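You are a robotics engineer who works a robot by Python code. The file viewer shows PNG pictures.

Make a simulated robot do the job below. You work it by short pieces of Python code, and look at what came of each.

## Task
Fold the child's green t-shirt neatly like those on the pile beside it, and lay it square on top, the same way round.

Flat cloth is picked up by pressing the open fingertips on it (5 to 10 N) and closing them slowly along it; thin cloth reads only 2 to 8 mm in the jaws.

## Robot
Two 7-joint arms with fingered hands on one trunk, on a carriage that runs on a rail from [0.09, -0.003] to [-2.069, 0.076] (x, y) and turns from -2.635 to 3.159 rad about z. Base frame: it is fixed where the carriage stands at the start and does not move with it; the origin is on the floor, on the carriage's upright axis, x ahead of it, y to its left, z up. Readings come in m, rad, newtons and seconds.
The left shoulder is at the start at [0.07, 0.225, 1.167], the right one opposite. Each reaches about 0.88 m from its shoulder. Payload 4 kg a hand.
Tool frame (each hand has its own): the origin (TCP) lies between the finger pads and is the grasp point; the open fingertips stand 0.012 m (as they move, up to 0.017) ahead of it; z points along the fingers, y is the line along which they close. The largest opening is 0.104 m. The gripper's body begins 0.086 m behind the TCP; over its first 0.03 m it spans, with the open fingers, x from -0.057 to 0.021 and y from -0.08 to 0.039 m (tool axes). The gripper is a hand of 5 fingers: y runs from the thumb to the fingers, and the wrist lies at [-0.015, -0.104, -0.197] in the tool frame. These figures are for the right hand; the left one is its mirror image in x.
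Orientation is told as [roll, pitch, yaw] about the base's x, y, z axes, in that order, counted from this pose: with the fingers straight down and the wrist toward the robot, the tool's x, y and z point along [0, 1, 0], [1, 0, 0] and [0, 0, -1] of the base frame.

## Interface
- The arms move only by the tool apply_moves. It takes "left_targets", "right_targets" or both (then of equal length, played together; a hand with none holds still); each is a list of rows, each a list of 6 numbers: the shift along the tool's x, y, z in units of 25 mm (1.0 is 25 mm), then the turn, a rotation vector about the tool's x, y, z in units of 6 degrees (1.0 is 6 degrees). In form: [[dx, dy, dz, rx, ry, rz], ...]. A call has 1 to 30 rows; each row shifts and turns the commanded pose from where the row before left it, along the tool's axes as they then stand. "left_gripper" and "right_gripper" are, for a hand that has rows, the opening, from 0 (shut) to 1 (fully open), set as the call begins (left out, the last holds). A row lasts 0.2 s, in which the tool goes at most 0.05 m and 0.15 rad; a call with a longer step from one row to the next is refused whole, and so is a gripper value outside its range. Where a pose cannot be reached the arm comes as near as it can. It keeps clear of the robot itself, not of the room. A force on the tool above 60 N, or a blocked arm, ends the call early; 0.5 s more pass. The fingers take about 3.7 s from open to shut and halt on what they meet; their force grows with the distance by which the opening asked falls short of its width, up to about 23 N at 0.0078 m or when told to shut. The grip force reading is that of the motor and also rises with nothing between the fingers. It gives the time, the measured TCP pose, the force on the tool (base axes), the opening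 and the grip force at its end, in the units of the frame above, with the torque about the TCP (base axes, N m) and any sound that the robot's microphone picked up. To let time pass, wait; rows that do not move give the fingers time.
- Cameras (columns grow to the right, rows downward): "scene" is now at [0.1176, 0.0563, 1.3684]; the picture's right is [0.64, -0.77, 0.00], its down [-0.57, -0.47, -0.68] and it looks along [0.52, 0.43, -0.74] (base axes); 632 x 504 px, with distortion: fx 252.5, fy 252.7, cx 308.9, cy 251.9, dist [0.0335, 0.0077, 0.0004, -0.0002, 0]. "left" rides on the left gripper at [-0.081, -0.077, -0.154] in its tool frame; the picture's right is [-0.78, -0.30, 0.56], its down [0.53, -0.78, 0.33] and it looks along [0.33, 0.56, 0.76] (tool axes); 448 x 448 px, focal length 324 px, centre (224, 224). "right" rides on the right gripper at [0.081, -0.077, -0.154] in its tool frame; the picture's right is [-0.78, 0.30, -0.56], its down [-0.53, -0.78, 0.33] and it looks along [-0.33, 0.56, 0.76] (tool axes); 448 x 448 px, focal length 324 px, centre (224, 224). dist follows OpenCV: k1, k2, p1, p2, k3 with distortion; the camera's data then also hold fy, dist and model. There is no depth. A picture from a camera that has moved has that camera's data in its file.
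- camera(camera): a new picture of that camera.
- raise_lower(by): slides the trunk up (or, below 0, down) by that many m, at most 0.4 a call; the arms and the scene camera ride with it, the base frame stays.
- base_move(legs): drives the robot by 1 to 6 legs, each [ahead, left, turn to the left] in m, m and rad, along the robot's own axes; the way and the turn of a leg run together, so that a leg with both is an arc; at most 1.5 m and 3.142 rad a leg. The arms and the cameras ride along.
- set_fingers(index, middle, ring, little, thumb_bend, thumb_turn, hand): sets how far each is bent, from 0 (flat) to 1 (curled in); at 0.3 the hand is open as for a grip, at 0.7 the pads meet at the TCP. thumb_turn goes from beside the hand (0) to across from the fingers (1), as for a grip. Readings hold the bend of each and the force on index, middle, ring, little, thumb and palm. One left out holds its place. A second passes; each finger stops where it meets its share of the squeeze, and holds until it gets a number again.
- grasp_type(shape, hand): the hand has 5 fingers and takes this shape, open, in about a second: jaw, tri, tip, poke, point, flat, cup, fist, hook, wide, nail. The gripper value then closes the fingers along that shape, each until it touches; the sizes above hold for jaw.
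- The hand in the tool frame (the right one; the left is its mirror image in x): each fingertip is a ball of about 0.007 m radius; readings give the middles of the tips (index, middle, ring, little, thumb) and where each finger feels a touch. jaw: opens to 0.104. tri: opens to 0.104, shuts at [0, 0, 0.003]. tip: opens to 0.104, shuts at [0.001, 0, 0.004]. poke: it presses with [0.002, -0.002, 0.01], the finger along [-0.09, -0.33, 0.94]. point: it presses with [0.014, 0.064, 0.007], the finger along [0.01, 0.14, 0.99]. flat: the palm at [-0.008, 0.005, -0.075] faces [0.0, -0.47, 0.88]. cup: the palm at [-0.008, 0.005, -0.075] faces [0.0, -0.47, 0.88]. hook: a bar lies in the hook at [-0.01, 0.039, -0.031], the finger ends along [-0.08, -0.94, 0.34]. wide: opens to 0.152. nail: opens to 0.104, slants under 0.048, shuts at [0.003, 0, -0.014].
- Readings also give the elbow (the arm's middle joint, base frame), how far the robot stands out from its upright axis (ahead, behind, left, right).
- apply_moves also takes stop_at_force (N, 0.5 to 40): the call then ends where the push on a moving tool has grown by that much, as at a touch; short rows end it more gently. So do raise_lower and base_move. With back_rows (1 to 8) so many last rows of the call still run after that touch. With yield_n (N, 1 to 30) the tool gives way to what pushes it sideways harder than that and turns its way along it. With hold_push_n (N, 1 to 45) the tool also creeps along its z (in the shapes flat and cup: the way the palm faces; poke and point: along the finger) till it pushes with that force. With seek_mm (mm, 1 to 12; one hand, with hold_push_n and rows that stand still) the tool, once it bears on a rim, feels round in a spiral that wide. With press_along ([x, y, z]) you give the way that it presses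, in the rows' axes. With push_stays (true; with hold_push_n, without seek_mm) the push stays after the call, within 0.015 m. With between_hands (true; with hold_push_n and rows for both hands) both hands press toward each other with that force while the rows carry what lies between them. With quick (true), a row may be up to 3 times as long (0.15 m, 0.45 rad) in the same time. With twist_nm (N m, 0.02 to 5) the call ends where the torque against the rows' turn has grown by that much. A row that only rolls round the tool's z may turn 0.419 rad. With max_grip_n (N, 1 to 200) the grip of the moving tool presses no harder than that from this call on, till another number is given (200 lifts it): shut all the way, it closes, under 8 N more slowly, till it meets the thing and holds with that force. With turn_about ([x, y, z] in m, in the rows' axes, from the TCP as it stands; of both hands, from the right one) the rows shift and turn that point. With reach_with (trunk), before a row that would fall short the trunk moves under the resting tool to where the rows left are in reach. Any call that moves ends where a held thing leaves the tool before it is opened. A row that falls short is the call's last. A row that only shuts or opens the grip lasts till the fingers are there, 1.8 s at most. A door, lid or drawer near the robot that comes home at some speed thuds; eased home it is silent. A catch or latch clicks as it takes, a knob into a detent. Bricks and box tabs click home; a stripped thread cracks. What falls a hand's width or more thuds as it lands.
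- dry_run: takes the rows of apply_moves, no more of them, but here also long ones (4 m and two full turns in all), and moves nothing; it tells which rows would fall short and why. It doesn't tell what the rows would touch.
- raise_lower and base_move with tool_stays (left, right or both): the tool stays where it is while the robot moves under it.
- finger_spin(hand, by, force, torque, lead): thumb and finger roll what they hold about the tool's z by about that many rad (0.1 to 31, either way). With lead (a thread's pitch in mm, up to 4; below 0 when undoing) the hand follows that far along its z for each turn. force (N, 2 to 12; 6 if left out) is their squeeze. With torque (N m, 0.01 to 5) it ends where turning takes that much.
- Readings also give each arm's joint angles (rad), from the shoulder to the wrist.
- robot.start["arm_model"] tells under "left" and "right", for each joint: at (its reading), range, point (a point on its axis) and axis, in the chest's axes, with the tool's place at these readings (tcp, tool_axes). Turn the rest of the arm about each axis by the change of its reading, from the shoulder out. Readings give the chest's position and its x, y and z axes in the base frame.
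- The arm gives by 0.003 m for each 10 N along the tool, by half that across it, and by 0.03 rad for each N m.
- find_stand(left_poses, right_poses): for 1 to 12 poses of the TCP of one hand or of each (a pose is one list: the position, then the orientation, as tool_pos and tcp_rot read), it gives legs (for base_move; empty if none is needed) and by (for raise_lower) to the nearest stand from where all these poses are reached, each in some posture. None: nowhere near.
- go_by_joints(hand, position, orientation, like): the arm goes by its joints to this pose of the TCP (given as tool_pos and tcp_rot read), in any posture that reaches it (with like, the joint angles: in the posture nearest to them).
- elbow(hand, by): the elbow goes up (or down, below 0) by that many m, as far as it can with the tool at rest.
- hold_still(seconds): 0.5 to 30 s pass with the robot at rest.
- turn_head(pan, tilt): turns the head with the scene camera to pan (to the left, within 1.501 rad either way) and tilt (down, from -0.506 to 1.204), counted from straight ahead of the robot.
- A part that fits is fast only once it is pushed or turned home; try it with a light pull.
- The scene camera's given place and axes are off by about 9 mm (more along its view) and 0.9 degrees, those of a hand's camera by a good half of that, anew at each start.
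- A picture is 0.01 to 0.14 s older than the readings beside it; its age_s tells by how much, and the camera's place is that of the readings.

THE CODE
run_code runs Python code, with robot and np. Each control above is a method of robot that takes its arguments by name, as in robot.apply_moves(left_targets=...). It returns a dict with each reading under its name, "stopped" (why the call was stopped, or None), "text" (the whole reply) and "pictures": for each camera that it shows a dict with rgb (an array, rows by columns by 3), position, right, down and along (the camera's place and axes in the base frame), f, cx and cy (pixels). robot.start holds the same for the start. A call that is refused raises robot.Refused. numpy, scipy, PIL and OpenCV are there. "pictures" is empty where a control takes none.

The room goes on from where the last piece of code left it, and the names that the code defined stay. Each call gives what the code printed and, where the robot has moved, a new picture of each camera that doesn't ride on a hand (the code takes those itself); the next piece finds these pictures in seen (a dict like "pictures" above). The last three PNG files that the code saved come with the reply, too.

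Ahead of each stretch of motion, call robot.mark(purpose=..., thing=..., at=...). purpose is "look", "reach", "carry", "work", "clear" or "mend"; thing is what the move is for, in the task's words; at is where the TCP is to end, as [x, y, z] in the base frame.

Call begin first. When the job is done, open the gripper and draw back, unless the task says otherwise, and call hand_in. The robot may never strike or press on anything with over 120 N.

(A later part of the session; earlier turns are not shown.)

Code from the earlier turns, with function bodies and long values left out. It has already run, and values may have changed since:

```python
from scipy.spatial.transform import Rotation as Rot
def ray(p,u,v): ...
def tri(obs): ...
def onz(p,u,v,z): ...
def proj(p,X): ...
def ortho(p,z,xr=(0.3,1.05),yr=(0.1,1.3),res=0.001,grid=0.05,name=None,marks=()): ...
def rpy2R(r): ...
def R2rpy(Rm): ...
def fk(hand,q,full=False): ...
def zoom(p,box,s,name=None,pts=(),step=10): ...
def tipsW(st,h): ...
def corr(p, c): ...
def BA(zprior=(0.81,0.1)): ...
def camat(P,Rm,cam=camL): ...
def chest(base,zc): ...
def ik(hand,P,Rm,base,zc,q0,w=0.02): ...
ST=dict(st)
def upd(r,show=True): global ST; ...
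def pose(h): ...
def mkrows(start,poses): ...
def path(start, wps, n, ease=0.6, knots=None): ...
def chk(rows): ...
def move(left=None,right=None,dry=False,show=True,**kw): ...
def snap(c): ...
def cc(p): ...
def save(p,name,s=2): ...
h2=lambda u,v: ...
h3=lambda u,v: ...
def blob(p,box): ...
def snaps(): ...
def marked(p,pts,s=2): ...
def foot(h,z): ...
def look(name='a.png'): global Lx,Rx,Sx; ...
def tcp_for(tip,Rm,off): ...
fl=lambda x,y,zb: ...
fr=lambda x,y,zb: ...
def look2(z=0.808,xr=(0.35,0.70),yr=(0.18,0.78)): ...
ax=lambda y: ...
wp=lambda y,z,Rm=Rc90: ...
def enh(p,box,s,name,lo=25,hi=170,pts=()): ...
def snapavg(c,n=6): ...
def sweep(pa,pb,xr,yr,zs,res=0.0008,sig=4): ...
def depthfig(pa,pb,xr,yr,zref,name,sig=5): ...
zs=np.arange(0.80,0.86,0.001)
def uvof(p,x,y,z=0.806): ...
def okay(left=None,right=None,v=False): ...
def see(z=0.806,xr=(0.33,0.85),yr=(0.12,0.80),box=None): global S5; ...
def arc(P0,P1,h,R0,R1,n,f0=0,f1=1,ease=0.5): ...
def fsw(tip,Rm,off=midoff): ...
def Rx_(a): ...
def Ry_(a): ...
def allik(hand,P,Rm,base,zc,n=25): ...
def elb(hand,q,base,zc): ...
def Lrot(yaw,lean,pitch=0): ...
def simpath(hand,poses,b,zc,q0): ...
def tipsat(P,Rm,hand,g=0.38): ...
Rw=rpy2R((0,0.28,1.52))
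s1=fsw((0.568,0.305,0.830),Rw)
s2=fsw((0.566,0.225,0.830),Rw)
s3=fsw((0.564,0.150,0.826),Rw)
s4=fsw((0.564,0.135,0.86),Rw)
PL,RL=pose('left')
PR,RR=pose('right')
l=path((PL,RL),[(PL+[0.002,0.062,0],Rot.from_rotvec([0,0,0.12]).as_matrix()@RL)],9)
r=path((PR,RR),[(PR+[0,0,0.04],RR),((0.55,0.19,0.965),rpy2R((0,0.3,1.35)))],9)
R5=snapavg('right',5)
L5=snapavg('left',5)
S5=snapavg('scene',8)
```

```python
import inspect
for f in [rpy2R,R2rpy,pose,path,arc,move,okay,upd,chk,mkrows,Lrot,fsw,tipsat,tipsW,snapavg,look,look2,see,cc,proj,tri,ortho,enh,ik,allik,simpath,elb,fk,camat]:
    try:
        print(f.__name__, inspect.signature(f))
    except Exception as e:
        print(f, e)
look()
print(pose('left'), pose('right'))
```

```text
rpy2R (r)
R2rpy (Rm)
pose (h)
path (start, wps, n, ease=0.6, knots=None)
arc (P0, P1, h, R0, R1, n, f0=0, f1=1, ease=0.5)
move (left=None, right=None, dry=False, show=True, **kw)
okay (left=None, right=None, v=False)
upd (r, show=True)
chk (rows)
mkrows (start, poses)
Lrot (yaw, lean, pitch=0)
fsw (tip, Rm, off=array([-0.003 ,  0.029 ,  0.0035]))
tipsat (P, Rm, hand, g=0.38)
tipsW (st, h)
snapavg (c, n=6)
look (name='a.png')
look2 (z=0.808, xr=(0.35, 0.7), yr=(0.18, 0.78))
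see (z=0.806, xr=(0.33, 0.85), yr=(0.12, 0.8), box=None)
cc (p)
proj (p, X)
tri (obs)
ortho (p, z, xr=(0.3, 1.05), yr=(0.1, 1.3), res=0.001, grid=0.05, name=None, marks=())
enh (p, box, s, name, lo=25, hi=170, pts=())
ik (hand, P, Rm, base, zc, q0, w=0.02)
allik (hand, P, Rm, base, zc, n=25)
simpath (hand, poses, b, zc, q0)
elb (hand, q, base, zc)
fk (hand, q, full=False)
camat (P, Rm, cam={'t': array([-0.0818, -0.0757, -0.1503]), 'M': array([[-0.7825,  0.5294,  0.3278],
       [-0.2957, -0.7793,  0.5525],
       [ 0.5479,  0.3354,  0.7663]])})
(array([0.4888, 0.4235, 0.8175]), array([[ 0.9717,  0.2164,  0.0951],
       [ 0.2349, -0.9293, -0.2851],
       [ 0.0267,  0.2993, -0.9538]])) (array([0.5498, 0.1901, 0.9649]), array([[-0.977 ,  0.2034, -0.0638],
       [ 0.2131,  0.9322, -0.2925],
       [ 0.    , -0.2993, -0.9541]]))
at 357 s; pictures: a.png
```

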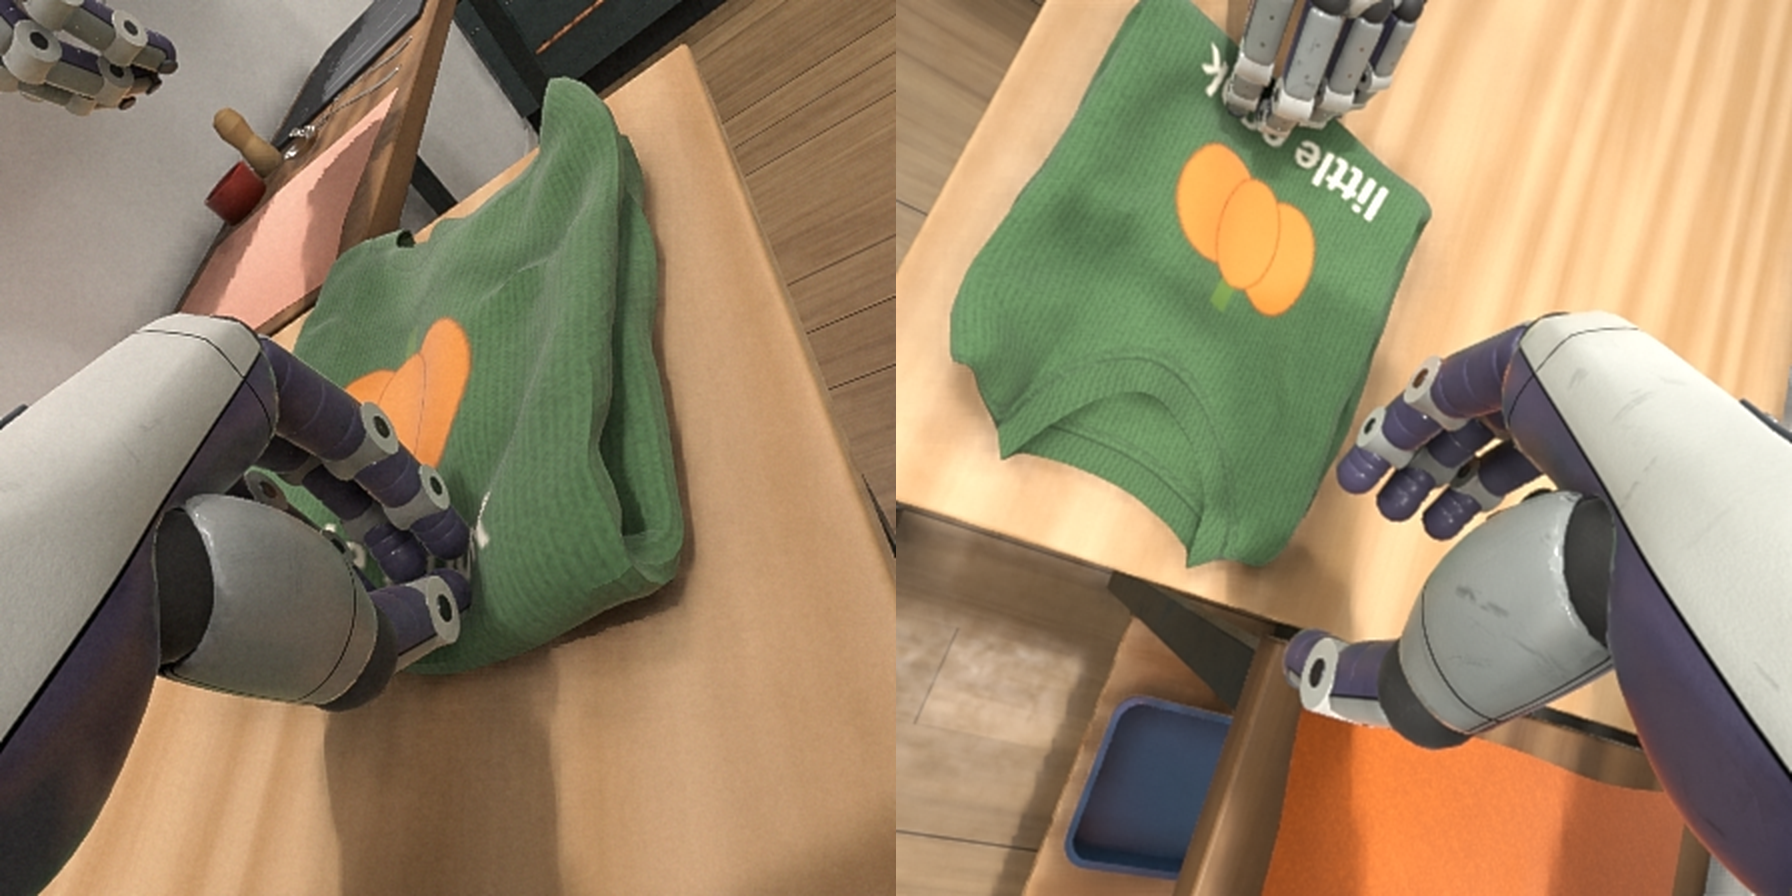

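```python
from PIL import Image
Image.fromarray(Sx['rgb']).resize((1264,1008),Image.LANCZOS).save('s.png')
print({k:v for k,v in ST.items() if k not in ('pictures','text')})
```

```text
{'stopped': None, 'time_s': 342.4, 'left_tool_pos': [0.4888, 0.4235, 0.8175], 'left_tcp_rot': [0.028, -0.304, -1.342], 'left_contact_force': [0.0, -0.6, 1.9], 'left_torque': [-0.03, -0.01, -0.01], 'left_grip_width': 0.0057, 'left_grip_force': 1.0, 'left_shape': 'jaw', 'left_bend': [0.69, 0.68, 0.71, 0.71, 0.68, 1.0], 'left_finger forces': [0.0, 0.0, 0.0, 0.0, 0.0, 0.0], 'left_fingertips': [[-0.0053, 0.0091, 0.0042], [0.0109, 0.0106, 0.0037], [0.0283, 0.0041, -0.0004], [0.0428, 0.0058, -0.0119], [-0.0002, -0.0078, 0.0019]], 'left_joint angles': [1.253, 0.038, -1.066, 0.611, 1.937, -1.679, -1.681], 'left_elbow': [0.172, 0.443, 0.985], 'right_tool_pos': [0.5498, 0.1901, 0.9649], 'right_tcp_rot': [0.0, 0.304, 1.356], 'right_contact_force': [-0.5, -0.4, -0.1], 'right_torque': [0.06, -0.08, -0.01], 'right_grip_width': 0.0436, 'right_grip_force': 0.1, 'right_shape': 'jaw', 'right_bend': [0.53, 0.53, 0.53, 0.53, 0.53, 1.0], 'right_finger forces': [0.0, 0.0, 0.1, 0.0, 0.0, 0.1], 'right_fingertips': [[0.0059, 0.029, 0.0032], [-0.0111, 0.0287, 0.0035], [-0.0273, 0.0299, -0.0005], [-0.0427, 0.0309, -0.0124], [0.0005, -0.0299, 0.0027]], 'right_joint angles': [1.227, 0.981, -0.801, 2.112, 1.459, -1.787, 0.531], 'right_elbow': [0.643, -0.119, 1.028], 'trunk travel left (down, up)': [-0.577, 0.363], 'robot x, y, heading': [0.0915, -0.0039, 0.882], 'stands out': [0.74, 1.55, 1.96, 0.58], 'chest position': [0.0894, -0.0032, 1.0822], 'chest axes': [[0.6379, 0.7701, 0.0], [-0.7701, 0.6379, -0.0002], [-0.0002, 0.0001, 1.0]], 'head pan, tilt': [-0.15, 0.829], 'arm_model': {'left': {'at': [0.02496, 1.21004, 0.55187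, 2.09858, 1.26903, -1.63188, 0.3173], 'range': [[-1.15192, 2.96706], [-0.40143, 2.56563], [-2.56563, 2.56563], [0.03491, 2.51327], [-2.86234, 2.86234], [-2.00713, 2.00713], [-3.00197, 3.00197]], 'point': [[0.07, 0.155, 0.0], [0.07, 0.225, 0.0], [0.0709, 0.3204, -0.036], [0.0898, 0.5468, -0.1098], [0.1721, 0.5329, -0.0473], [0.3289, 0.4652, 0.0876], [0.362, 0.4652, 0.0437]], 'axis': [[0.0, -1.0, 0.0], [0.9997, 0.0, 0.0249], [-0.0088, -0.9356, 0.3529], [0.5439, -0.3007, -0.7834], [-0.7205, 0.3114, -0.6197], [-0.2492, -0.9501, -0.1877], [-0.602, 0.0002, 0.7985]], 'slides': [False, False, False, False, False, False, False], 'tcp': [0.4334, 0.4502, -0.1096], 'tool_axes': [[0.0001, 1.0, -0.0002], [1.0, -0.0001, 0.0003], [0.0003, -0.0002, -1.0]]}, 'right': {'at': [1.86628, 0.12322, -1.59122, 1.94639, -1.91759, 1.63869, -1.32645], 'range': [[-1.15192, 2.96706], [-0.40143, 2.56563], [-2.56563, 2.56563], [0.03491, 2.51327], [-2.86234, 2.86234], [-2.00713, 2.00713], [-3.00197, 3.00197]], 'point': [[0.07, -0.155, 0.0], [0.07, -0.225, 0.0], [0.1668, -0.2375, 0.0295], [0.3953, -0.247, 0.0986], [0.3899, -0.1428, 0.0948], [0.3392, 0.0678, 0.075], [0.3723, 0.0678, 0.031]], 'axis': [[0.0, -1.0, 0.0], [0.2911, 0.0, -0.9567], [0.9494, -0.1229, 0.2889], [-0.2887, 0.0203, 0.9572], [-0.2333, 0.9682, -0.0909], [-0.7752, -0.2416, -0.5837], [0.6015, -0.0001, -0.7989]], 'slides': [False, False, False, False, False, False, False], 'tcp': [0.4435, 0.0828, -0.1223], 'tool_axes': [[0.0004, 1.0, 0.0001], [1.0, -0.0004, -0.0004], [-0.0004, 0.0001, -1.0]]}}, "left joints allow a turn about the tool's z of": [0.175, -4.189], "right joints allow a turn about the tool's z of": [2.793, -3.142], 'left_mean force': [-0.02, 0.72, 1.12], 'right_mean force': [-0.58, -0.55, 0.09], 'stopped in row 4 (right hand)':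 'the held thing left the tool; the commanded pose is now the measured one', 'cut short': 'leg 1', 'stopped in row 4 (left hand)': 'the held thing left the tool; the commanded pose is now the measured one'}
at 357 s; pictures: s.png
```

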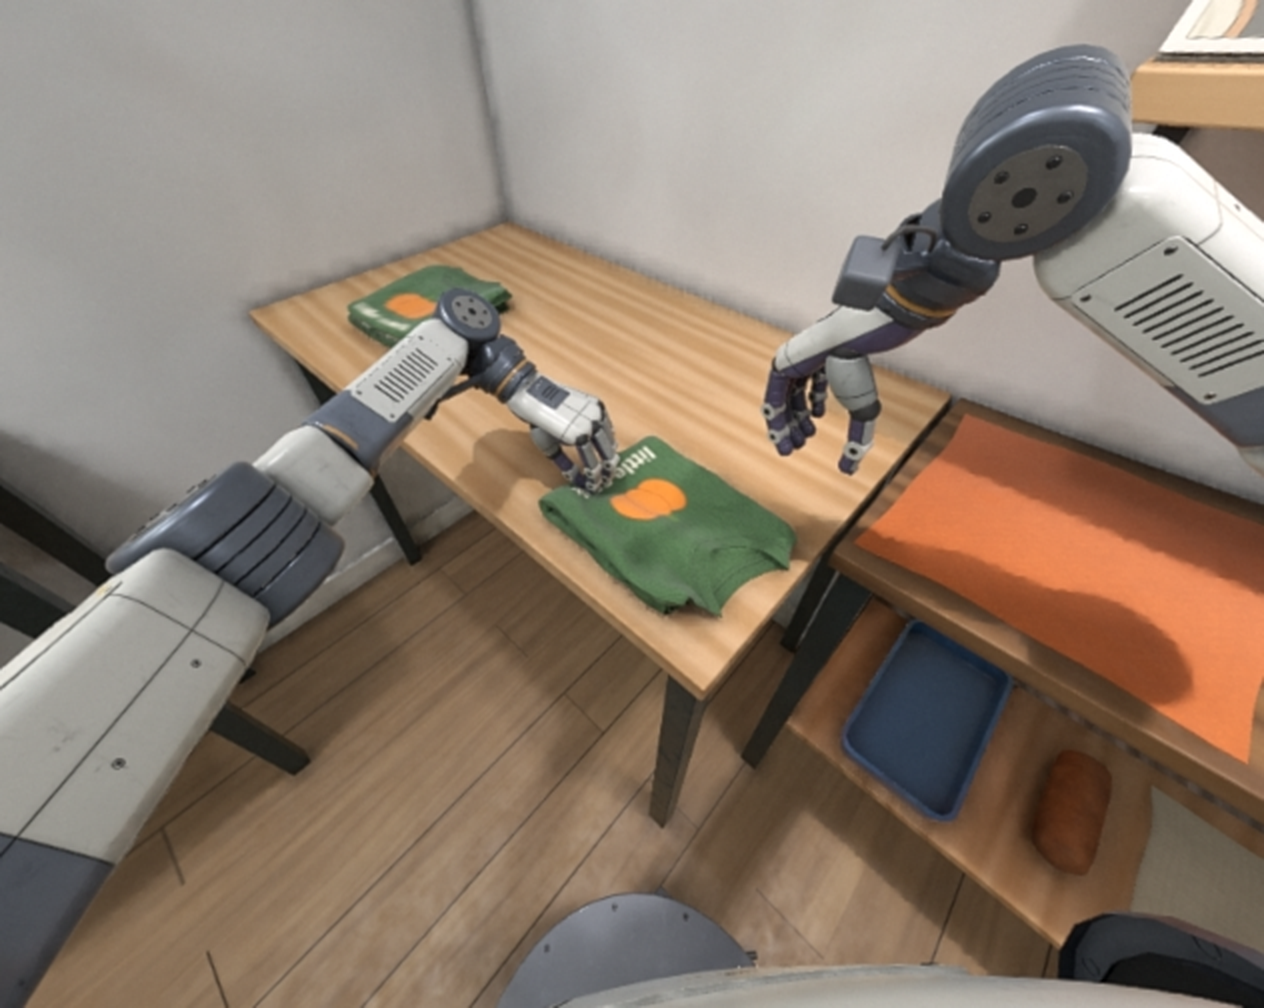

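```python
S5=snapavg('scene',6);L5=snapavg('left',4);R5=snapavg('right',4)
enh(S5,(255,200,415,320),8,'a.png')
enh(L5,(130,20,360,350),4,'b.png')
enh(R5,(10,0,280,300),4,'c.png')
```

```text
at 364 s; pictures: a.png, b.png, c.png
```

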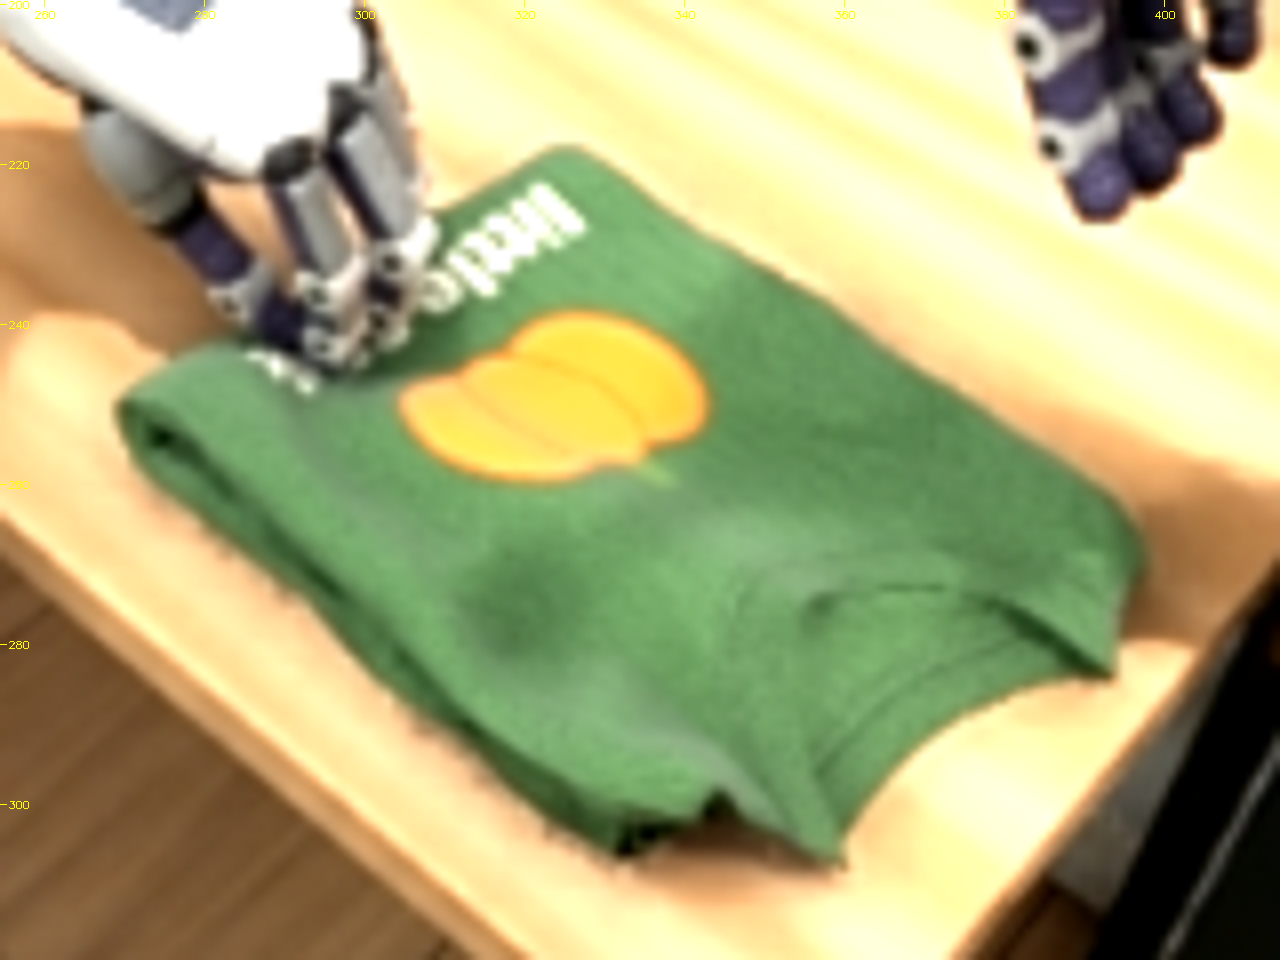

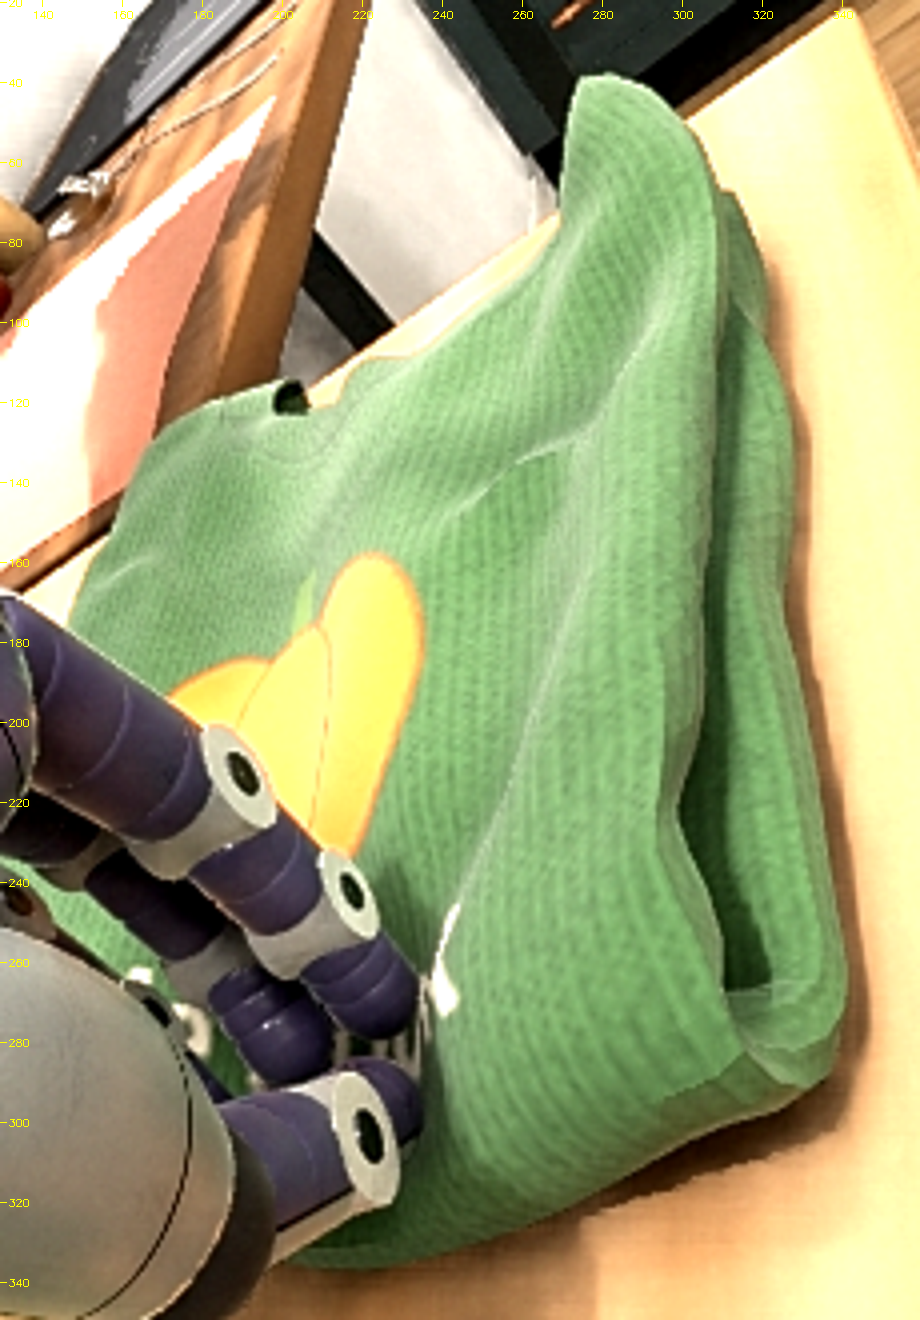

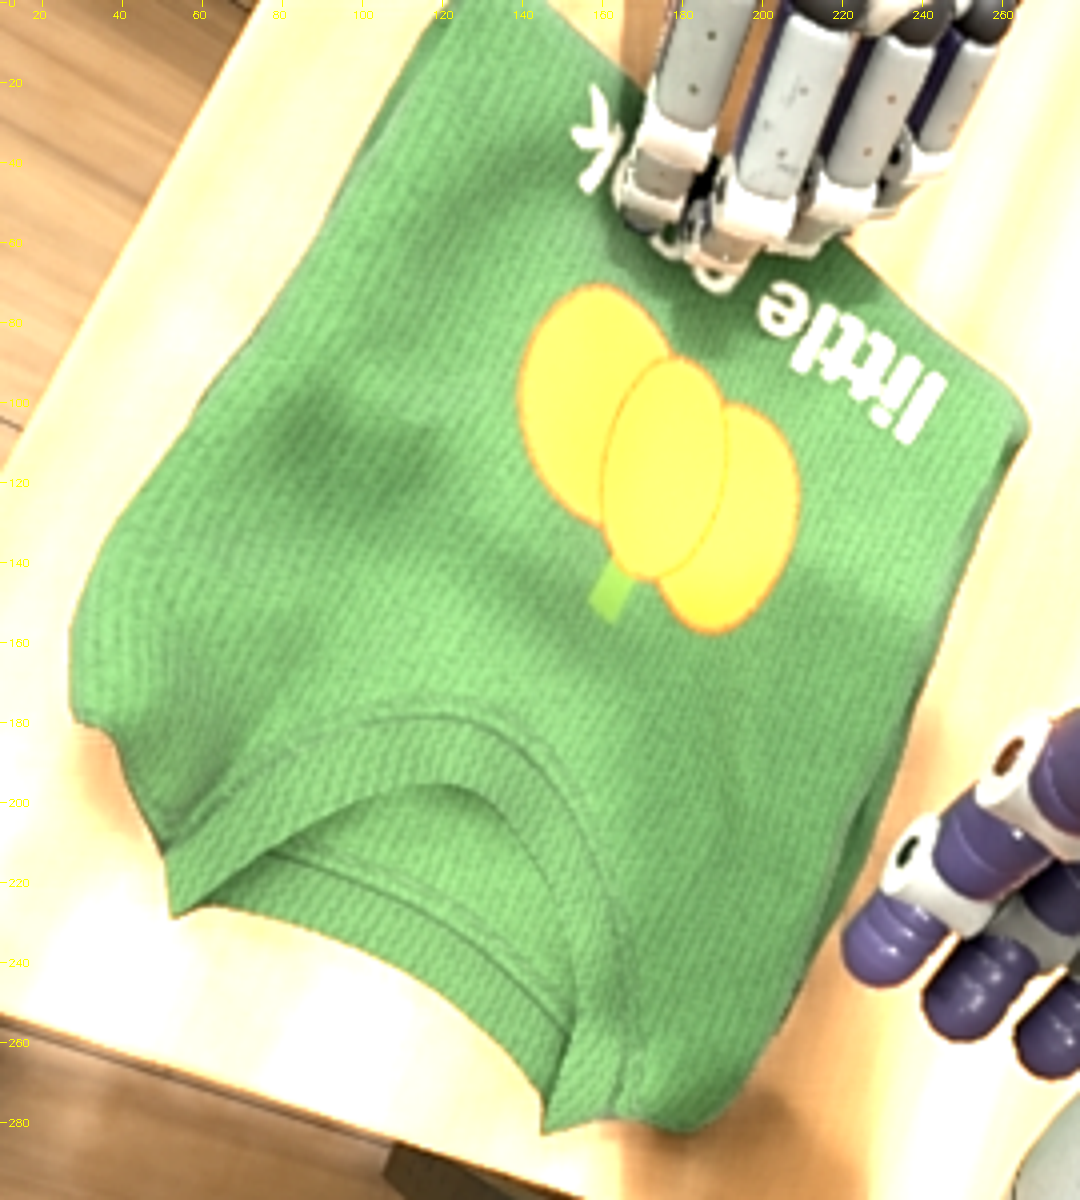

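```python
S,L,R=cc(S5),cc(L5),cc(R5)
print('arch',tri([(S,343.7,298),(L,276,39),(R,35,182)]))
print('arch L,R',tri([(L,276,39),(R,35,182)]))
print('corner',tri([(L,295,45),(R,28,178)]),tri([(S,340,301),(R,28,178)]))
print('neck near',tri([(S,359.5,307),(R,53,228)]))
print('neck far',tri([(S,393.5,283.5),(R,145.5,282.5)]))
print('stem',tri([(S,338,259.5),(R,160,154),(L,207,163)]))
print('pumpkin notch',tri([(S,330,257),(R,160,131),(L,209,175)]))
print('F',tri([(S,325.5,217.5),(R,266,105)]))
print('N',tri([(L,313,278),(S,270,250)]))
print('l of little',tri([(S,327.3,226.5),(R,236.5,110.5)]), tri([(S,322.5,222.5),(R,246,95)]))
print(zs[:3],zs[-1])
depthfig(S,R,(0.38,0.64),(0.15,0.47),0.825,'a.png')
```

```text
arch (array([0.4244, 0.2238, 0.8422]), [np.float64(0.0005834212458572321), np.float64(0.000412076692109351), np.float64(0.00024320289091196712)])
arch L,R (array([0.4247, 0.2237, 0.8424]), [np.float64(1.7302646622392954e-05), np.float64(1.73026466223493e-05)])
corner (array([0.4159, 0.2267, 0.8297]), [np.float64(0.0013742098776063682), np.float64(0.0013742098776063098)]) (array([0.4178, 0.2269, 0.8345]), [np.float64(0.0007709761225978097), np.float64(0.0007709761225977214)])
neck near (array([0.4472, 0.1966, 0.8073]), [np.float64(0.0006201798248058875), np.float64(0.0006201798248058647)])
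neck far (array([0.5418, 0.1728, 0.8107]), [np.float64(9.873815404154053e-05), np.float64(9.873815404154386e-05)])
stem (array([0.5109, 0.299 , 0.8206]), [np.float64(0.0016956017224461692), np.float64(0.0016047949971649499), np.float64(0.00046296810820934916)])
pumpkin notch (array([0.5041, 0.3194, 0.8216]), [np.float64(0.00027914694300892315), np.float64(0.0004989852844260598), np.float64(0.00043577464200416656)])
F (array([0.6121, 0.4171, 0.8156]), [np.float64(0.00202924048134533), np.float64(0.0020292404813452036)])
N (array([0.4278, 0.4412, 0.8237]), [np.float64(0.0008900474722764363), np.float64(0.0008900474722762613)])
l of little (array([0.5717, 0.3792, 0.8326]), [np.float64(0.0024654683747209753), np.float64(0.0024654683747211423)]) (array([0.5767, 0.4005, 0.8323]), [np.float64(0.0006708088416807727), np.float64(0.000670808841680744)])
[0.8   0.801 0.802] 0.8590000000000001
at 364 s; pictures: none, as the robot has not moved
```

```python
import matplotlib
from scipy.optimize import minimize_scalar
from scipy.interpolate import CubicSpline
# bundle frame: u = collar direction, v = left of it ; origin at fold-edge middle
th0=np.radians(-98.5)
O0=np.array([0.517,0.430])
def B2W(uv,O,th): 
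    c,s=np.cos(th),np.sin(th);return O+np.atleast_2d(uv)@np.array([[c,s],[-s,c]])
gu,gv=np.meshgrid(np.linspace(0.005,0.215,15),np.linspace(-0.085,0.085,13));G=np.c_[gu.ravel(),gv.ravel()]
def drag(pts,pin,th,lift=0.06):
    w=(np.linalg.norm(G-pin,axis=1)>lift)*1.0;out=[th]
    for a,b in zip(pts[:-1],pts[1:]):
        r=B2W(G-pin,np.zeros(2),th);d=b-a
        f=lambda om:(w*np.linalg.norm(d+om*np.c_[-r[:,1],r[:,0]],axis=1)).sum()
        th+=minimize_scalar(f,bounds=(-0.1,0.1),method='bounded').x;out.append(th)
    return np.array(out)
def spl(W,n=200):
    W=np.array(W);k=np.r_[0,np.cumsum(np.linalg.norm(np.diff(W,axis=0),axis=1))]
    return CubicSpline(k,W,bc_type='natural')(np.linspace(0,k[-1],n))
pin=np.array([0.008,0.058])
P0=B2W(pin,O0,th0)[0];thF=np.radians(4.5);OF=np.array([0.517,0.950]);PF=B2W(pin,OF,thF)[0]
print(P0,PF,np.hypot(PF[0]-0.09,PF[1]+0.003))
corn=np.array([[0,0.093],[0.22,0.088],[0.245,0.045],[0.245,-0.045],[0.22,-0.088],[0,-0.093]])
for W in ([P0,(0.68,0.53),(0.80,0.66),(0.84,0.77),(0.75,0.88),(0.64,0.95),PF],
          [P0,(0.68,0.56),(0.79,0.70),(0.80,0.81),(0.73,0.89),(0.63,0.955),PF],
          [P0,(0.65,0.56),(0.73,0.70),(0.745,0.82),(0.70,0.905),(0.62,0.96),PF],
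          [P0,(0.70,0.53),(0.84,0.66),(0.86,0.76),(0.77,0.86),(0.65,0.945),PF]):
    pts=spl(W);T=drag(pts,pin,th0)
    mx=max(B2W(corn-pin,p,t)[:,0].max() for p,t in zip(pts,T));my=min(B2W(corn-pin,p,t)[:,1].min() for p,t in zip(pts,T))
    print(np.degrees(T[::22]).round(0),np.degrees(T[-1]).round(1),'maxx',mx.round(3),'miny',my.round(3),'maxr',np.hypot(pts[:,0]-0.09,pts[:,1]+0.003).max().round(3))
```

```text
Traceback (most recent call last):
  File "code126", line 1, in <module>
    import matplotlib
ModuleNotFoundError: No module named 'matplotlib'
at 364 s; pictures: none, as the robot has not moved
```

```python
from scipy.optimize import minimize_scalar
from scipy.interpolate import CubicSpline
th0=np.radians(-98.5)
O0=np.array([0.517,0.430])
def B2W(uv,O,th): 
    c,s=np.cos(th),np.sin(th);return O+np.atleast_2d(uv)@np.array([[c,s],[-s,c]])
gu,gv=np.meshgrid(np.linspace(0.005,0.215,15),np.linspace(-0.085,0.085,13));GRD=np.c_[gu.ravel(),gv.ravel()]
def drag(pts,pin,th,lift=0.06):
    w=(np.linalg.norm(GRD-pin,axis=1)>lift)*1.0;out=[th]
    for a,b in zip(pts[:-1],pts[1:]):
        r=B2W(GRD-pin,np.zeros(2),th);d=b-a
        f=lambda om:(w*np.linalg.norm(d+om*np.c_[-r[:,1],r[:,0]],axis=1)).sum()
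        th+=minimize_scalar(f,bounds=(-0.1,0.1),method='bounded').x;out.append(th)
    return np.array(out)
def spl(W,n=200):
    W=np.array(W);k=np.r_[0,np.cumsum(np.linalg.norm(np.diff(W,axis=0),axis=1))]
    return CubicSpline(k,W,bc_type='natural')(np.linspace(0,k[-1],n))
pin=np.array([0.008,0.058])
P0=B2W(pin,O0,th0)[0];thF=np.radians(4.5);OF=np.array([0.517,0.950]);PF=B2W(pin,OF,thF)[0]
print(P0,PF,np.hypot(PF[0]-0.09,PF[1]+0.003))
corn=np.array([[0,0.093],[0.22,0.088],[0.245,0.045],[0.245,-0.045],[0.22,-0.088],[0,-0.093]])
for W in ([P0,(0.68,0.53),(0.80,0.66),(0.84,0.77),(0.75,0.88),(0.64,0.95),PF],
          [P0,(0.68,0.56),(0.79,0.70),(0.80,0.81),(0.73,0.89),(0.63,0.955),PF],
          [P0,(0.65,0.56),(0.73,0.70),(0.745,0.82),(0.70,0.905),(0.62,0.96),PF],
          [P0,(0.70,0.53),(0.84,0.66),(0.86,0.76),(0.77,0.86),(0.65,0.945),PF]):
    pts=spl(W);T=drag(pts,pin,th0)
    mx=max(B2W(corn-pin,p,t)[:,0].max() for p,t in zip(pts,T));my=min(B2W(corn-pin,p,t)[:,1].min() for p,t in zip(pts,T))
    print(np.degrees(T[::22]).round(0),np.degrees(T[-1]).round(1),'maxx',mx.round(3),'miny',my.round(3),'maxr',np.hypot(pts[:,0]-0.09,pts[:,1]+0.003).max().round(3))
```

```text
[0.5732 0.4135] [0.5204 1.0084] 1.0992243924675529
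[ -98. -100. -102. -103.  -99.  -84.  -56.  -33.  -18.   -8.] -7.4 maxx 0.914 miny 0.181 maxr 1.102
[ -98.  -97.  -98. -100.  -97.  -83.  -60.  -38.  -21.  -10.] -9.5 maxx 0.889 miny 0.181 maxr 1.1
[-98. -93. -92. -92. -90. -81. -66. -47. -28. -15.] -14.2 maxx 0.844 miny 0.181 maxr 1.1
[ -98. -102. -106. -109. -101.  -81.  -52.  -31.  -17.   -7.] -6.3 maxx 0.933 miny 0.181 maxr 1.101
at 364 s; pictures: none, as the robot has not moved
```

```python
d2r=np.radians
AX=np.array([0.0895,-0.003])
def maxr(az,z,Rm,hd,zc,q0=np.array([1.4,1.2,-1.0,0.2,1.5,-0.3,0.0])):
    # TCP radius at full stretch along azimuth az
    lo,hi=0.95,1.16;best=None
    for _ in range(8):
        m=(lo+hi)/2;P=np.r_[AX+m*np.array([np.cos(az),np.sin(az)]),z]
        q,e1,e2=ik('left',P,Rm,(AX[0],AX[1],hd),zc,q0,w=0.003)
        if e1<0.001 and e2<0.01: lo=m;best=q
        else: hi=m
    return lo,best
for yaw,lean,pitch in [(25,30,-30),(25,40,-30),(35,30,-30),(35,30,-40),(35,40,-25),(45,20,-40),(45,30,-30),(55,15,-40),(67,0,-45),(67,0,-55)]:
    o=[]
    for hd,zc in [(-0.2,0.95),(-0.2,1.02),(-0.05,0.95),(0.1,0.95),(-0.35,0.95)]:
        r_,q=maxr(d2r(67),0.86,Lrot(d2r(yaw),d2r(lean),d2r(pitch)),hd,zc);o.append(round(r_,3))
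    print(yaw,lean,pitch,o,None if q is None else q.round(2))
```

```text
25 30 -30 [1.058, 1.057, 1.064, 1.063, 1.044] [ 1.64  1.79 -0.78  0.12  1.72 -0.81 -1.66]
25 40 -30 [1.073, 1.013, 1.078, 1.076, 1.06] [ 1.73  1.77 -0.83  0.12  1.7  -0.72 -1.84]
35 30 -30 [1.076, 0.963, 1.08, 1.078, 1.064] [ 1.63  1.74 -0.87  0.12  1.65 -0.63 -1.46]
35 30 -40 [1.022, 0.95, 1.085, 1.083, 1.066] [ 1.9   1.78 -0.84  0.12  1.72 -0.67 -1.79]
35 40 -25 [1.085, 1.084, 1.088, 1.083, 1.075] [ 1.56  1.7  -0.97  0.12  1.58 -0.53 -1.41]
45 20 -40 [1.08, 0.95, 1.093, 1.09, 1.076] [ 1.9   1.75 -0.95  0.12  1.67 -0.52 -1.44]
45 30 -30 [1.087, 1.049, 1.089, 1.085, 1.077] [ 1.58  1.7  -1.03  0.12  1.56 -0.47 -1.13]
55 15 -40 [1.098, 1.025, 1.101, 1.097, 1.088] [ 1.91  1.71 -1.18  0.12  1.6  -0.35 -1.05]
67 0 -45 [1.108, 0.95, 1.11, 1.105, 1.099] [ 2.09  1.7  -1.63  0.12  1.5  -0.14 -0.39]
67 0 -55 [1.114, 1.028, 1.116, 1.085, 1.022] [ 1.07  2.11 -1.83  1.12  2.8   0.61 -0.56]
at 364 s; pictures: none, as the robot has not moved
```

```python
HD=-0.03;ZC=0.97
qL=np.array(ST['left_joint angles']);qR=np.array(ST['right_joint angles'])
b0=(0.0895,-0.003,0.882)
# right: pat then park
Rp=rpy2R((0,0.25,1.36))
Rpark=rpy2R((0,-0.40,1.40))
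Ppark=np.array([0.52,0.22,1.10])
pr=path(pose('right'),[((0.435,0.226,0.862),Rp)],6)+[(np.array([0.418,0.228,0.818]),Rp)]
pr+=path(pr[-1],[(Ppark,Rpark)],8)
o=simpath('right',pr,b0,1.082,qR)
for x in o[::2]+[o[-1]]: print('R',x[0].round(2),round(x[1],4),round(x[2],3),x[3].round(2))
q=o[-1][0]
for hd,zc in zip(np.linspace(0.882,HD,6).tolist()+[HD],[1.082]*6+[ZC]):
    q,e1,e2=ik('right',Ppark,Rpark,(0.0895,-0.003,hd),zc,q);print(' R',round(hd,2),q.round(2),round(e1,4),round(e2,3),elb('right',q,(0.0895,-0.003,hd),zc)[[3,5]].round(2).tolist())
pin=np.array([0.008,0.05]);P0=B2W(pin,O0,th0)[0];PF=B2W(pin,OF,thF)[0]
Rpin=Lrot(th0+d2r(32),d2r(15),d2r(-28))
Ph=np.r_[P0+[-0.01,0.025],0.88]
o=simpath('left',path(pose('left'),[(Ph,Rpin)],6),b0,1.082,qL)
for x in o[1::2]: print('L',x[0].round(2),round(x[1],4),round(x[2],3),x[3].round(2))
q=o[-1][0]
for hd,zc in zip(np.linspace(0.882,HD,6).tolist()+[HD],[1.082]*6+[ZC]):
    q,e1,e2=ik('left',Ph,Rpin,(0.0895,-0.003,hd),zc,q);print(' L',round(hd,2),q.round(2),round(e1,4),round(e2,3),elb('left',q,(0.0895,-0.003,hd),zc)[[3,5]].round(2).tolist())
pts=spl([P0,(0.68,0.54),(0.79,0.67),(0.815,0.78),(0.74,0.875),(0.63,0.945),PF],40)
s=np.linspace(0,1,40)
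yaw=np.interp(s,[0,0.3,0.5,0.7,0.85,1],np.degrees(th0)+32+np.array([0,15,45,85,105,115]))
lean=np.interp(s,[0,0.4,1],[15,28,28]);pit=np.interp(s,[0,0.3,1],[-28,-38,-38]);zz=np.interp(s,[0,0.1,0.9,1],[0.815,0.87,0.885,0.86])
pl=[(np.r_[p,z],Lrot(d2r(a),d2r(l),d2r(t))) for p,z,a,l,t in zip(pts,zz,yaw,lean,pit)]
o=simpath('left',pl,(0.0895,-0.003,HD),ZC,q)
for p,a,x in list(zip(pl,yaw,o))[::3]: print(p[0].round(3),round(a),x[0].round(2),round(x[1],4),round(x[2],3),x[3].round(2))
```

```text
R [ 1.21  0.97 -0.81  2.15  1.44 -1.77  0.57] 0.0 0.0 [ 0.64 -0.12  1.02]
R [ 1.14  0.91 -0.88  2.26  1.31 -1.72  0.71] 0.0 0.0 [ 0.64 -0.1   1.  ]
R [ 1.07  0.81 -0.98  2.33  1.15 -1.7   0.84] 0.0 0.0 [ 0.63 -0.07  0.97]
R [ 0.96  0.76 -1.1   2.35  0.95 -1.65  0.9 ] 0.0 0.0 [ 0.62 -0.06  0.94]
R [ 1.02  0.84 -0.98  2.42  1.03 -1.62  0.87] 0.0 0.0 [ 0.63 -0.08  0.97]
R [ 1.12  0.98 -0.78  2.46  1.18 -1.53  0.8 ] 0.0 0.0 [ 0.64 -0.12  1.01]
R [ 1.18  1.1  -0.58  2.42  1.32 -1.43  0.7 ] 0.0 0.0 [ 0.64 -0.16  1.04]
R [ 1.22  1.14 -0.49  2.36  1.39 -1.36  0.62] 0.0 0.0 [ 0.64 -0.17  1.05]
R [ 1.22  1.14 -0.49  2.36  1.39 -1.36  0.62] 0.0 0.0 [ 0.64 -0.17  1.05]
 R 0.88 [ 1.22  1.14 -0.49  2.36  1.39 -1.36  0.62] 0.0 0.0 [[0.64, -0.17, 1.05], [0.51, 0.05, 1.24]]
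 R 0.7 [ 1.31  0.85 -0.65  2.25  1.3  -1.37  0.57] 0.0 0.0 [[0.62, -0.17, 1.04], [0.51, 0.05, 1.24]]
 R 0.52 [ 1.37  0.61 -0.77  2.11  1.25 -1.33  0.5 ] 0.0 0.0 [[0.6, -0.18, 1.04], [0.51, 0.05, 1.24]]
 R 0.33 [ 1.41  0.39 -0.85  1.97  1.24 -1.27  0.41] 0.0 0.0 [[0.57, -0.2, 1.04], [0.51, 0.05, 1.24]]
 R 0.15 [ 1.44  0.18 -0.92  1.82  1.27 -1.21  0.3 ] 0.0 0.0 [[0.53, -0.21, 1.05], [0.51, 0.05, 1.24]]
 R -0.03 [ 1.46 -0.03 -0.96  1.66  1.31 -1.16  0.17] 0.0 0.0 [[0.49, -0.22, 1.06], [0.51, 0.05, 1.24]]
 R -0.03 [ 1.7  -0.11 -0.83  1.43  1.46 -1.27  0.13] 0.0 0.0 [[0.49, -0.19, 1.03], [0.51, 0.05, 1.24]]
L [ 1.27  0.02 -1.03  0.56  1.96 -1.65 -1.72] 0.0 0.0 [0.18 0.44 0.99]
L [ 1.3  -0.01 -0.97  0.49  2.   -1.59 -1.78] 0.0 0.0 [0.19 0.44 1.  ]
L [ 1.32 -0.04 -0.93  0.42  2.03 -1.56 -1.83] 0.0 0.0 [0.19 0.43 1.01]
 L 0.88 [ 1.32 -0.04 -0.93  0.42  2.03 -1.56 -1.83] 0.0 0.0 [[0.19, 0.43, 1.01], [0.47, 0.6, 1.0]]
 L 0.7 [ 1.17  0.33 -0.87  0.9   2.04 -1.45 -1.63] 0.0 0.0 [[0.17, 0.48, 0.97], [0.47, 0.6, 1.0]]
 L 0.52 [ 1.03  0.64 -0.78  1.17  2.08 -1.38 -1.54] 0.0 0.0 [[0.16, 0.52, 0.95], [0.47, 0.6, 1.0]]
 L 0.33 [ 0.85  0.94 -0.66  1.36  2.18 -1.3  -1.52] 0.0 0.0 [[0.15, 0.54, 0.96], [0.47, 0.6, 1.0]]
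 L 0.15 [ 0.58  1.28 -0.55  1.5   2.42 -1.17 -1.63] 0.0 0.0 [[0.15, 0.56, 1.0], [0.47, 0.6, 1.0]]
 L -0.03 [ 1.21  1.69 -1.48  1.59  2.84 -1.05 -1.94] 0.0001 0.001 [[0.16, 0.56, 1.09], [0.47, 0.6, 1.01]]
 L -0.03 [ 1.31  1.72 -1.25  1.61  2.69 -1.18 -1.6 ] 0.0 0.0 [[0.15, 0.56, 0.98], [0.47, 0.6, 1.0]]
[0.565 0.415 0.815] -66 [ 1.25  1.69 -1.37  1.67  2.75 -1.03 -1.75] 0.0 0.0 [0.16 0.56 0.98]
[0.608 0.462 0.857] -63 [ 1.3   1.6  -1.3   1.44  2.74 -1.14 -1.72] 0.0 0.0 [0.19 0.56 0.97]
[0.651 0.509 0.871] -59 [ 1.33  1.47 -1.27  1.16  2.73 -1.23 -1.77] 0.0 0.0 [0.23 0.55 0.96]
[0.695 0.555 0.872] -55 [ 1.38  1.29 -1.25  0.79  2.71 -1.35 -1.86] 0.0 0.0 [0.29 0.54 0.95]
[0.739 0.6   0.874] -50 [ 1.52  0.98 -1.27  0.12  2.64 -1.57 -2.02] 0.0045 0.025 [0.38 0.48 0.97]
[0.778 0.65  0.875] -39 [ 1.52  0.97 -1.22  0.12  2.6  -1.32 -2.03] 0.0132 0.072 [0.38 0.48 0.97]
[0.808 0.71  0.877] -27 [ 1.51  0.96 -1.13  0.12  2.51 -1.06 -1.99] 0.0261 0.131 [0.38 0.48 0.97]
[0.816 0.773 0.878] -14 [ 1.49  0.97 -1.05  0.12  2.41 -0.82 -1.93] 0.036 0.154 [0.38 0.48 0.96]
[0.79  0.828 0.88 ] 2 [ 1.49  1.   -1.02  0.12  2.32 -0.63 -1.83] 0.0319 0.115 [0.37 0.49 0.96]
[0.741 0.874 0.881] 17 [ 1.5   1.04 -1.04  0.12  2.2  -0.48 -1.66] 0.0185 0.057 [0.36 0.5  0.97]
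[0.688 0.911 0.883] 28 [ 1.51  1.09 -1.11  0.12  2.1  -0.4  -1.48] 0.0083 0.023 [0.35 0.51 0.97]
[0.634 0.943 0.884] 38 [ 1.56  1.11 -1.22  0.05  2.   -0.34 -1.3 ] 0.0006 0.001 [0.34 0.51 0.97]
[0.578 0.972 0.879] 43 [ 1.54  1.18 -1.24  0.05  1.98 -0.33 -1.24] 0.0042 0.01 [0.32 0.52 0.97]
[0.521 1.    0.86 ] 48 [ 1.45  1.25 -1.19  0.05  2.03 -0.29 -1.26] 0.0046 0.011 [0.3  0.53 0.96]
at 364 s; pictures: none, as the robot has not moved
```

```python
Rp=rpy2R((0,0.15,1.36))
p1=path(pose('right'),[((0.47,0.214,0.905),Rp),((0.436,0.223,0.858),Rp)],8,ease=0.5)
p2=path(p1[-1],[((0.426,0.226,0.832),Rp),((0.417,0.228,0.8205),Rp)],5,ease=0.5)
print(chk(mkrows(pose('right'),p1+p2)),okay(right=p1+p2))
robot.mark(purpose='work',thing="green t-shirt (smooth its shoulder)",at=[0.417,0.228,0.8205])
r=move(right=p1+p2+[p2[-1]],right_gripper=0.12)
look()
```

```text
(np.float64(0.0253), np.float64(0.038)) True
t 369.6 stopped: None base [0.0915, -0.0038, 0.882] chest [0.0895, -0.0035, 1.0818]
  left [0.489, 0.4229, 0.8178] [0.03, -0.302, -1.342] F [0.0, -0.4, 1.7] w 0.0057 g 0.6 ff [0.0, 0.1, 0.1, 0.0, 0.1, 0.1] q [1.253, 0.04, -1.066, 0.614, 1.937, -1.681, -1.679]
  right [0.4175, 0.2283, 0.8204] [-0.002, 0.154, 1.356] F [-0.4, -0.4, 1.5] w 0.0122 g 0.0 ff [0.0, 0.0, 0.0, 0.0, 0.0, 0.1] q [0.939, 0.792, -1.103, 2.409, 0.86, -1.588, 0.92]
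  >> right joints allow a turn about the tool's z of: [1.745, -4.014]
at 371 s; pictures: scene, a.png
```

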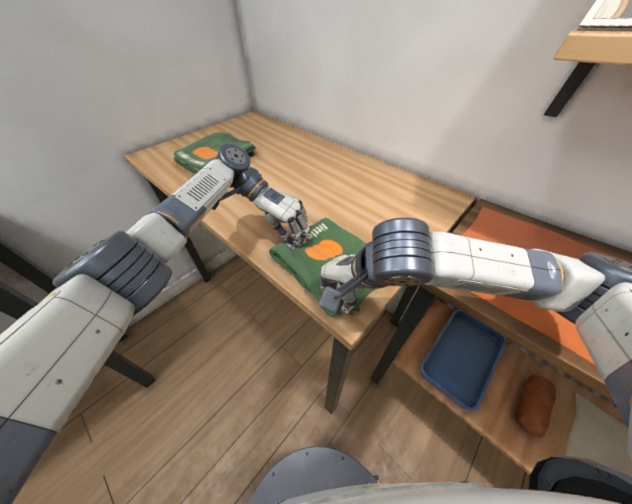

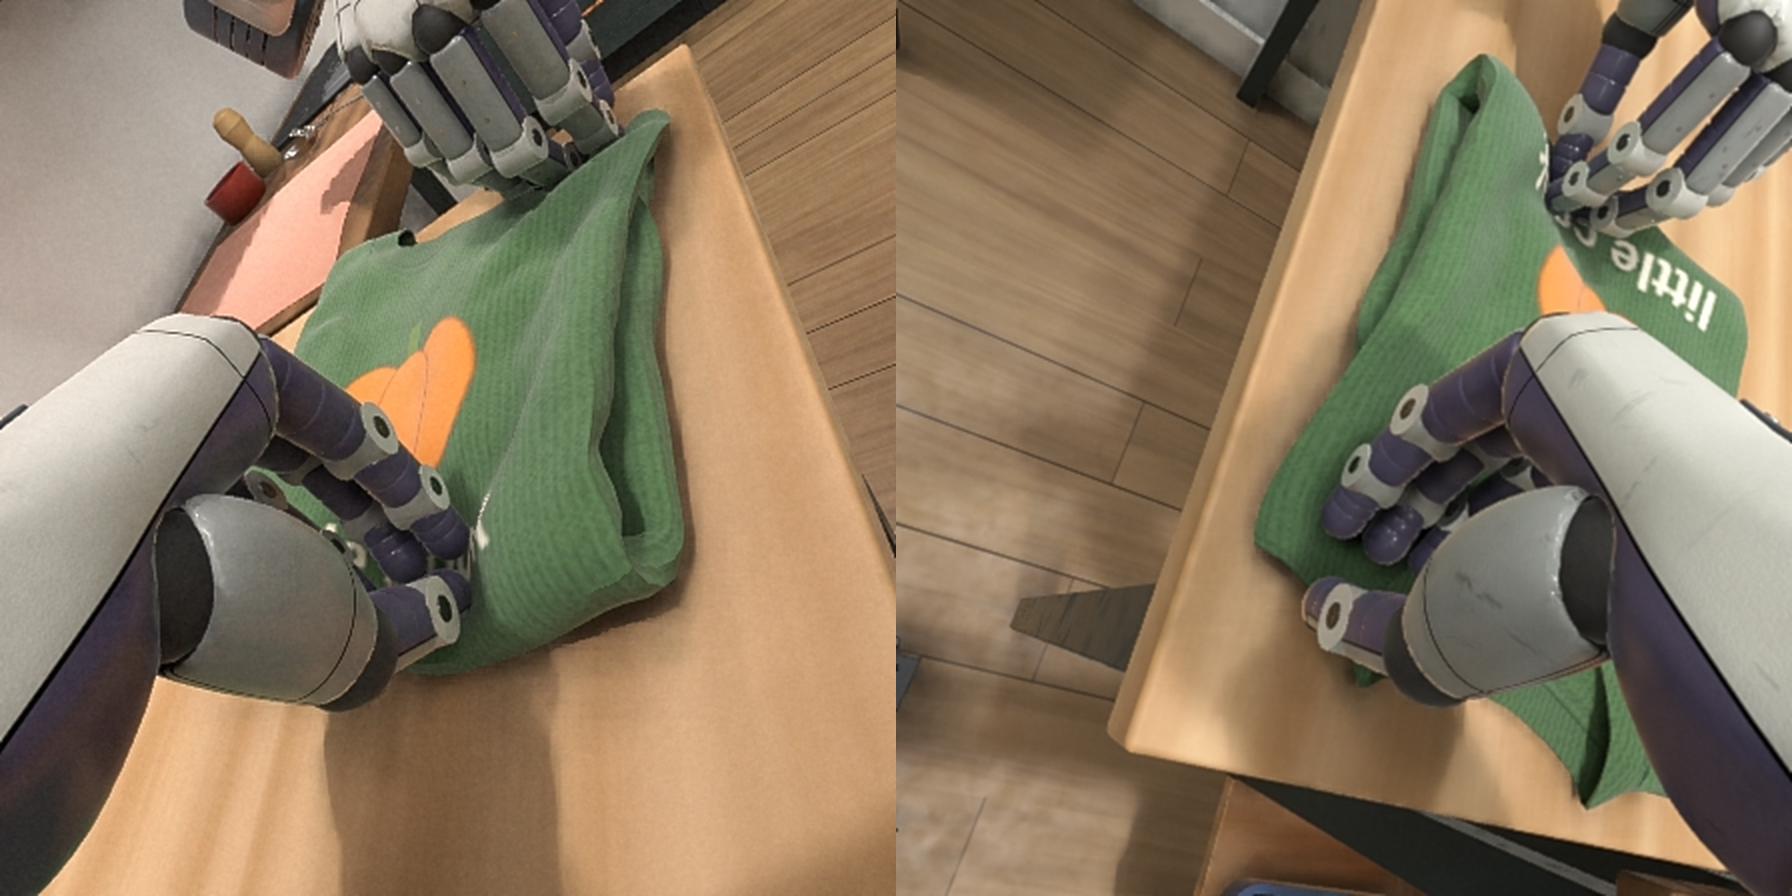

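```python
def rproj(P,Rm,X):
    t=np.array([0.081,-0.077,-0.154]);M=np.array([[-0.78,0.30,-0.56],[-0.53,-0.78,0.33],[-0.33,0.56,0.76]])
    c=(M@(Rm.T@(np.array(X)-P).T-t[:,None])).T
    return (224+324*c[:,:2]/c[:,2:]).round()
X=np.array([[0.607,0.412,0.82],[0.424,0.445,0.82],[0.41,0.22,0.82],[0.58,0.19,0.82],[0.9,0.5,0.82],[0.9,0.75,0.82],[0.517,0.855,0.84],[0.517,1.045,0.84],[0.755,0.87,0.84],[0.74,1.05,0.84]])
for P,yaw,pit in [((0.55,0.15,1.05),1.4,-0.1),((0.58,0.15,1.05),1.2,-0.1),((0.62,0.15,1.05),1.2,0.0),((0.62,0.15,1.05),1.0,-0.1),((0.60,0.12,1.05),1.1,-0.15)]:
    print(P,yaw,pit,rproj(np.array(P),rpy2R((0,pit,yaw)),X).astype(int).tolist())
```

```text
(0.55, 0.15, 1.05) 1.4 -0.1 [[186, 183], [79, 108], [-15, 238], [134, 314], [310, 214], [306, 136], [190, 11], [203, -23], [271, 71], [268, 33]]
(0.58, 0.15, 1.05) 1.2 -0.1 [[139, 158], [0, 88], [-86, 254], [103, 305], [274, 172], [261, 90], [114, -42], [123, -85], [215, 22], [207, -22]]
(0.62, 0.15, 1.05) 1.2 0.0 [[125, 130], [-26, 51], [-125, 225], [77, 282], [276, 147], [269, 58], [109, -94], [122, -143], [221, -20], [216, -70]]
(0.62, 0.15, 1.05) 1.0 -0.1 [[73, 140], [-122, 77], [-197, 296], [56, 309], [229, 134], [204, 44], [1, -105], [4, -163], [140, -32], [124, -86]]
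(0.6, 0.12, 1.05) 1.1 -0.15 [[101, 141], [-58, 73], [-139, 247], [75, 288], [242, 150], [223, 71], [57, -63], [63, -106], [170, 3], [158, -41]]
at 371 s; pictures: none, as the robot has not moved
```

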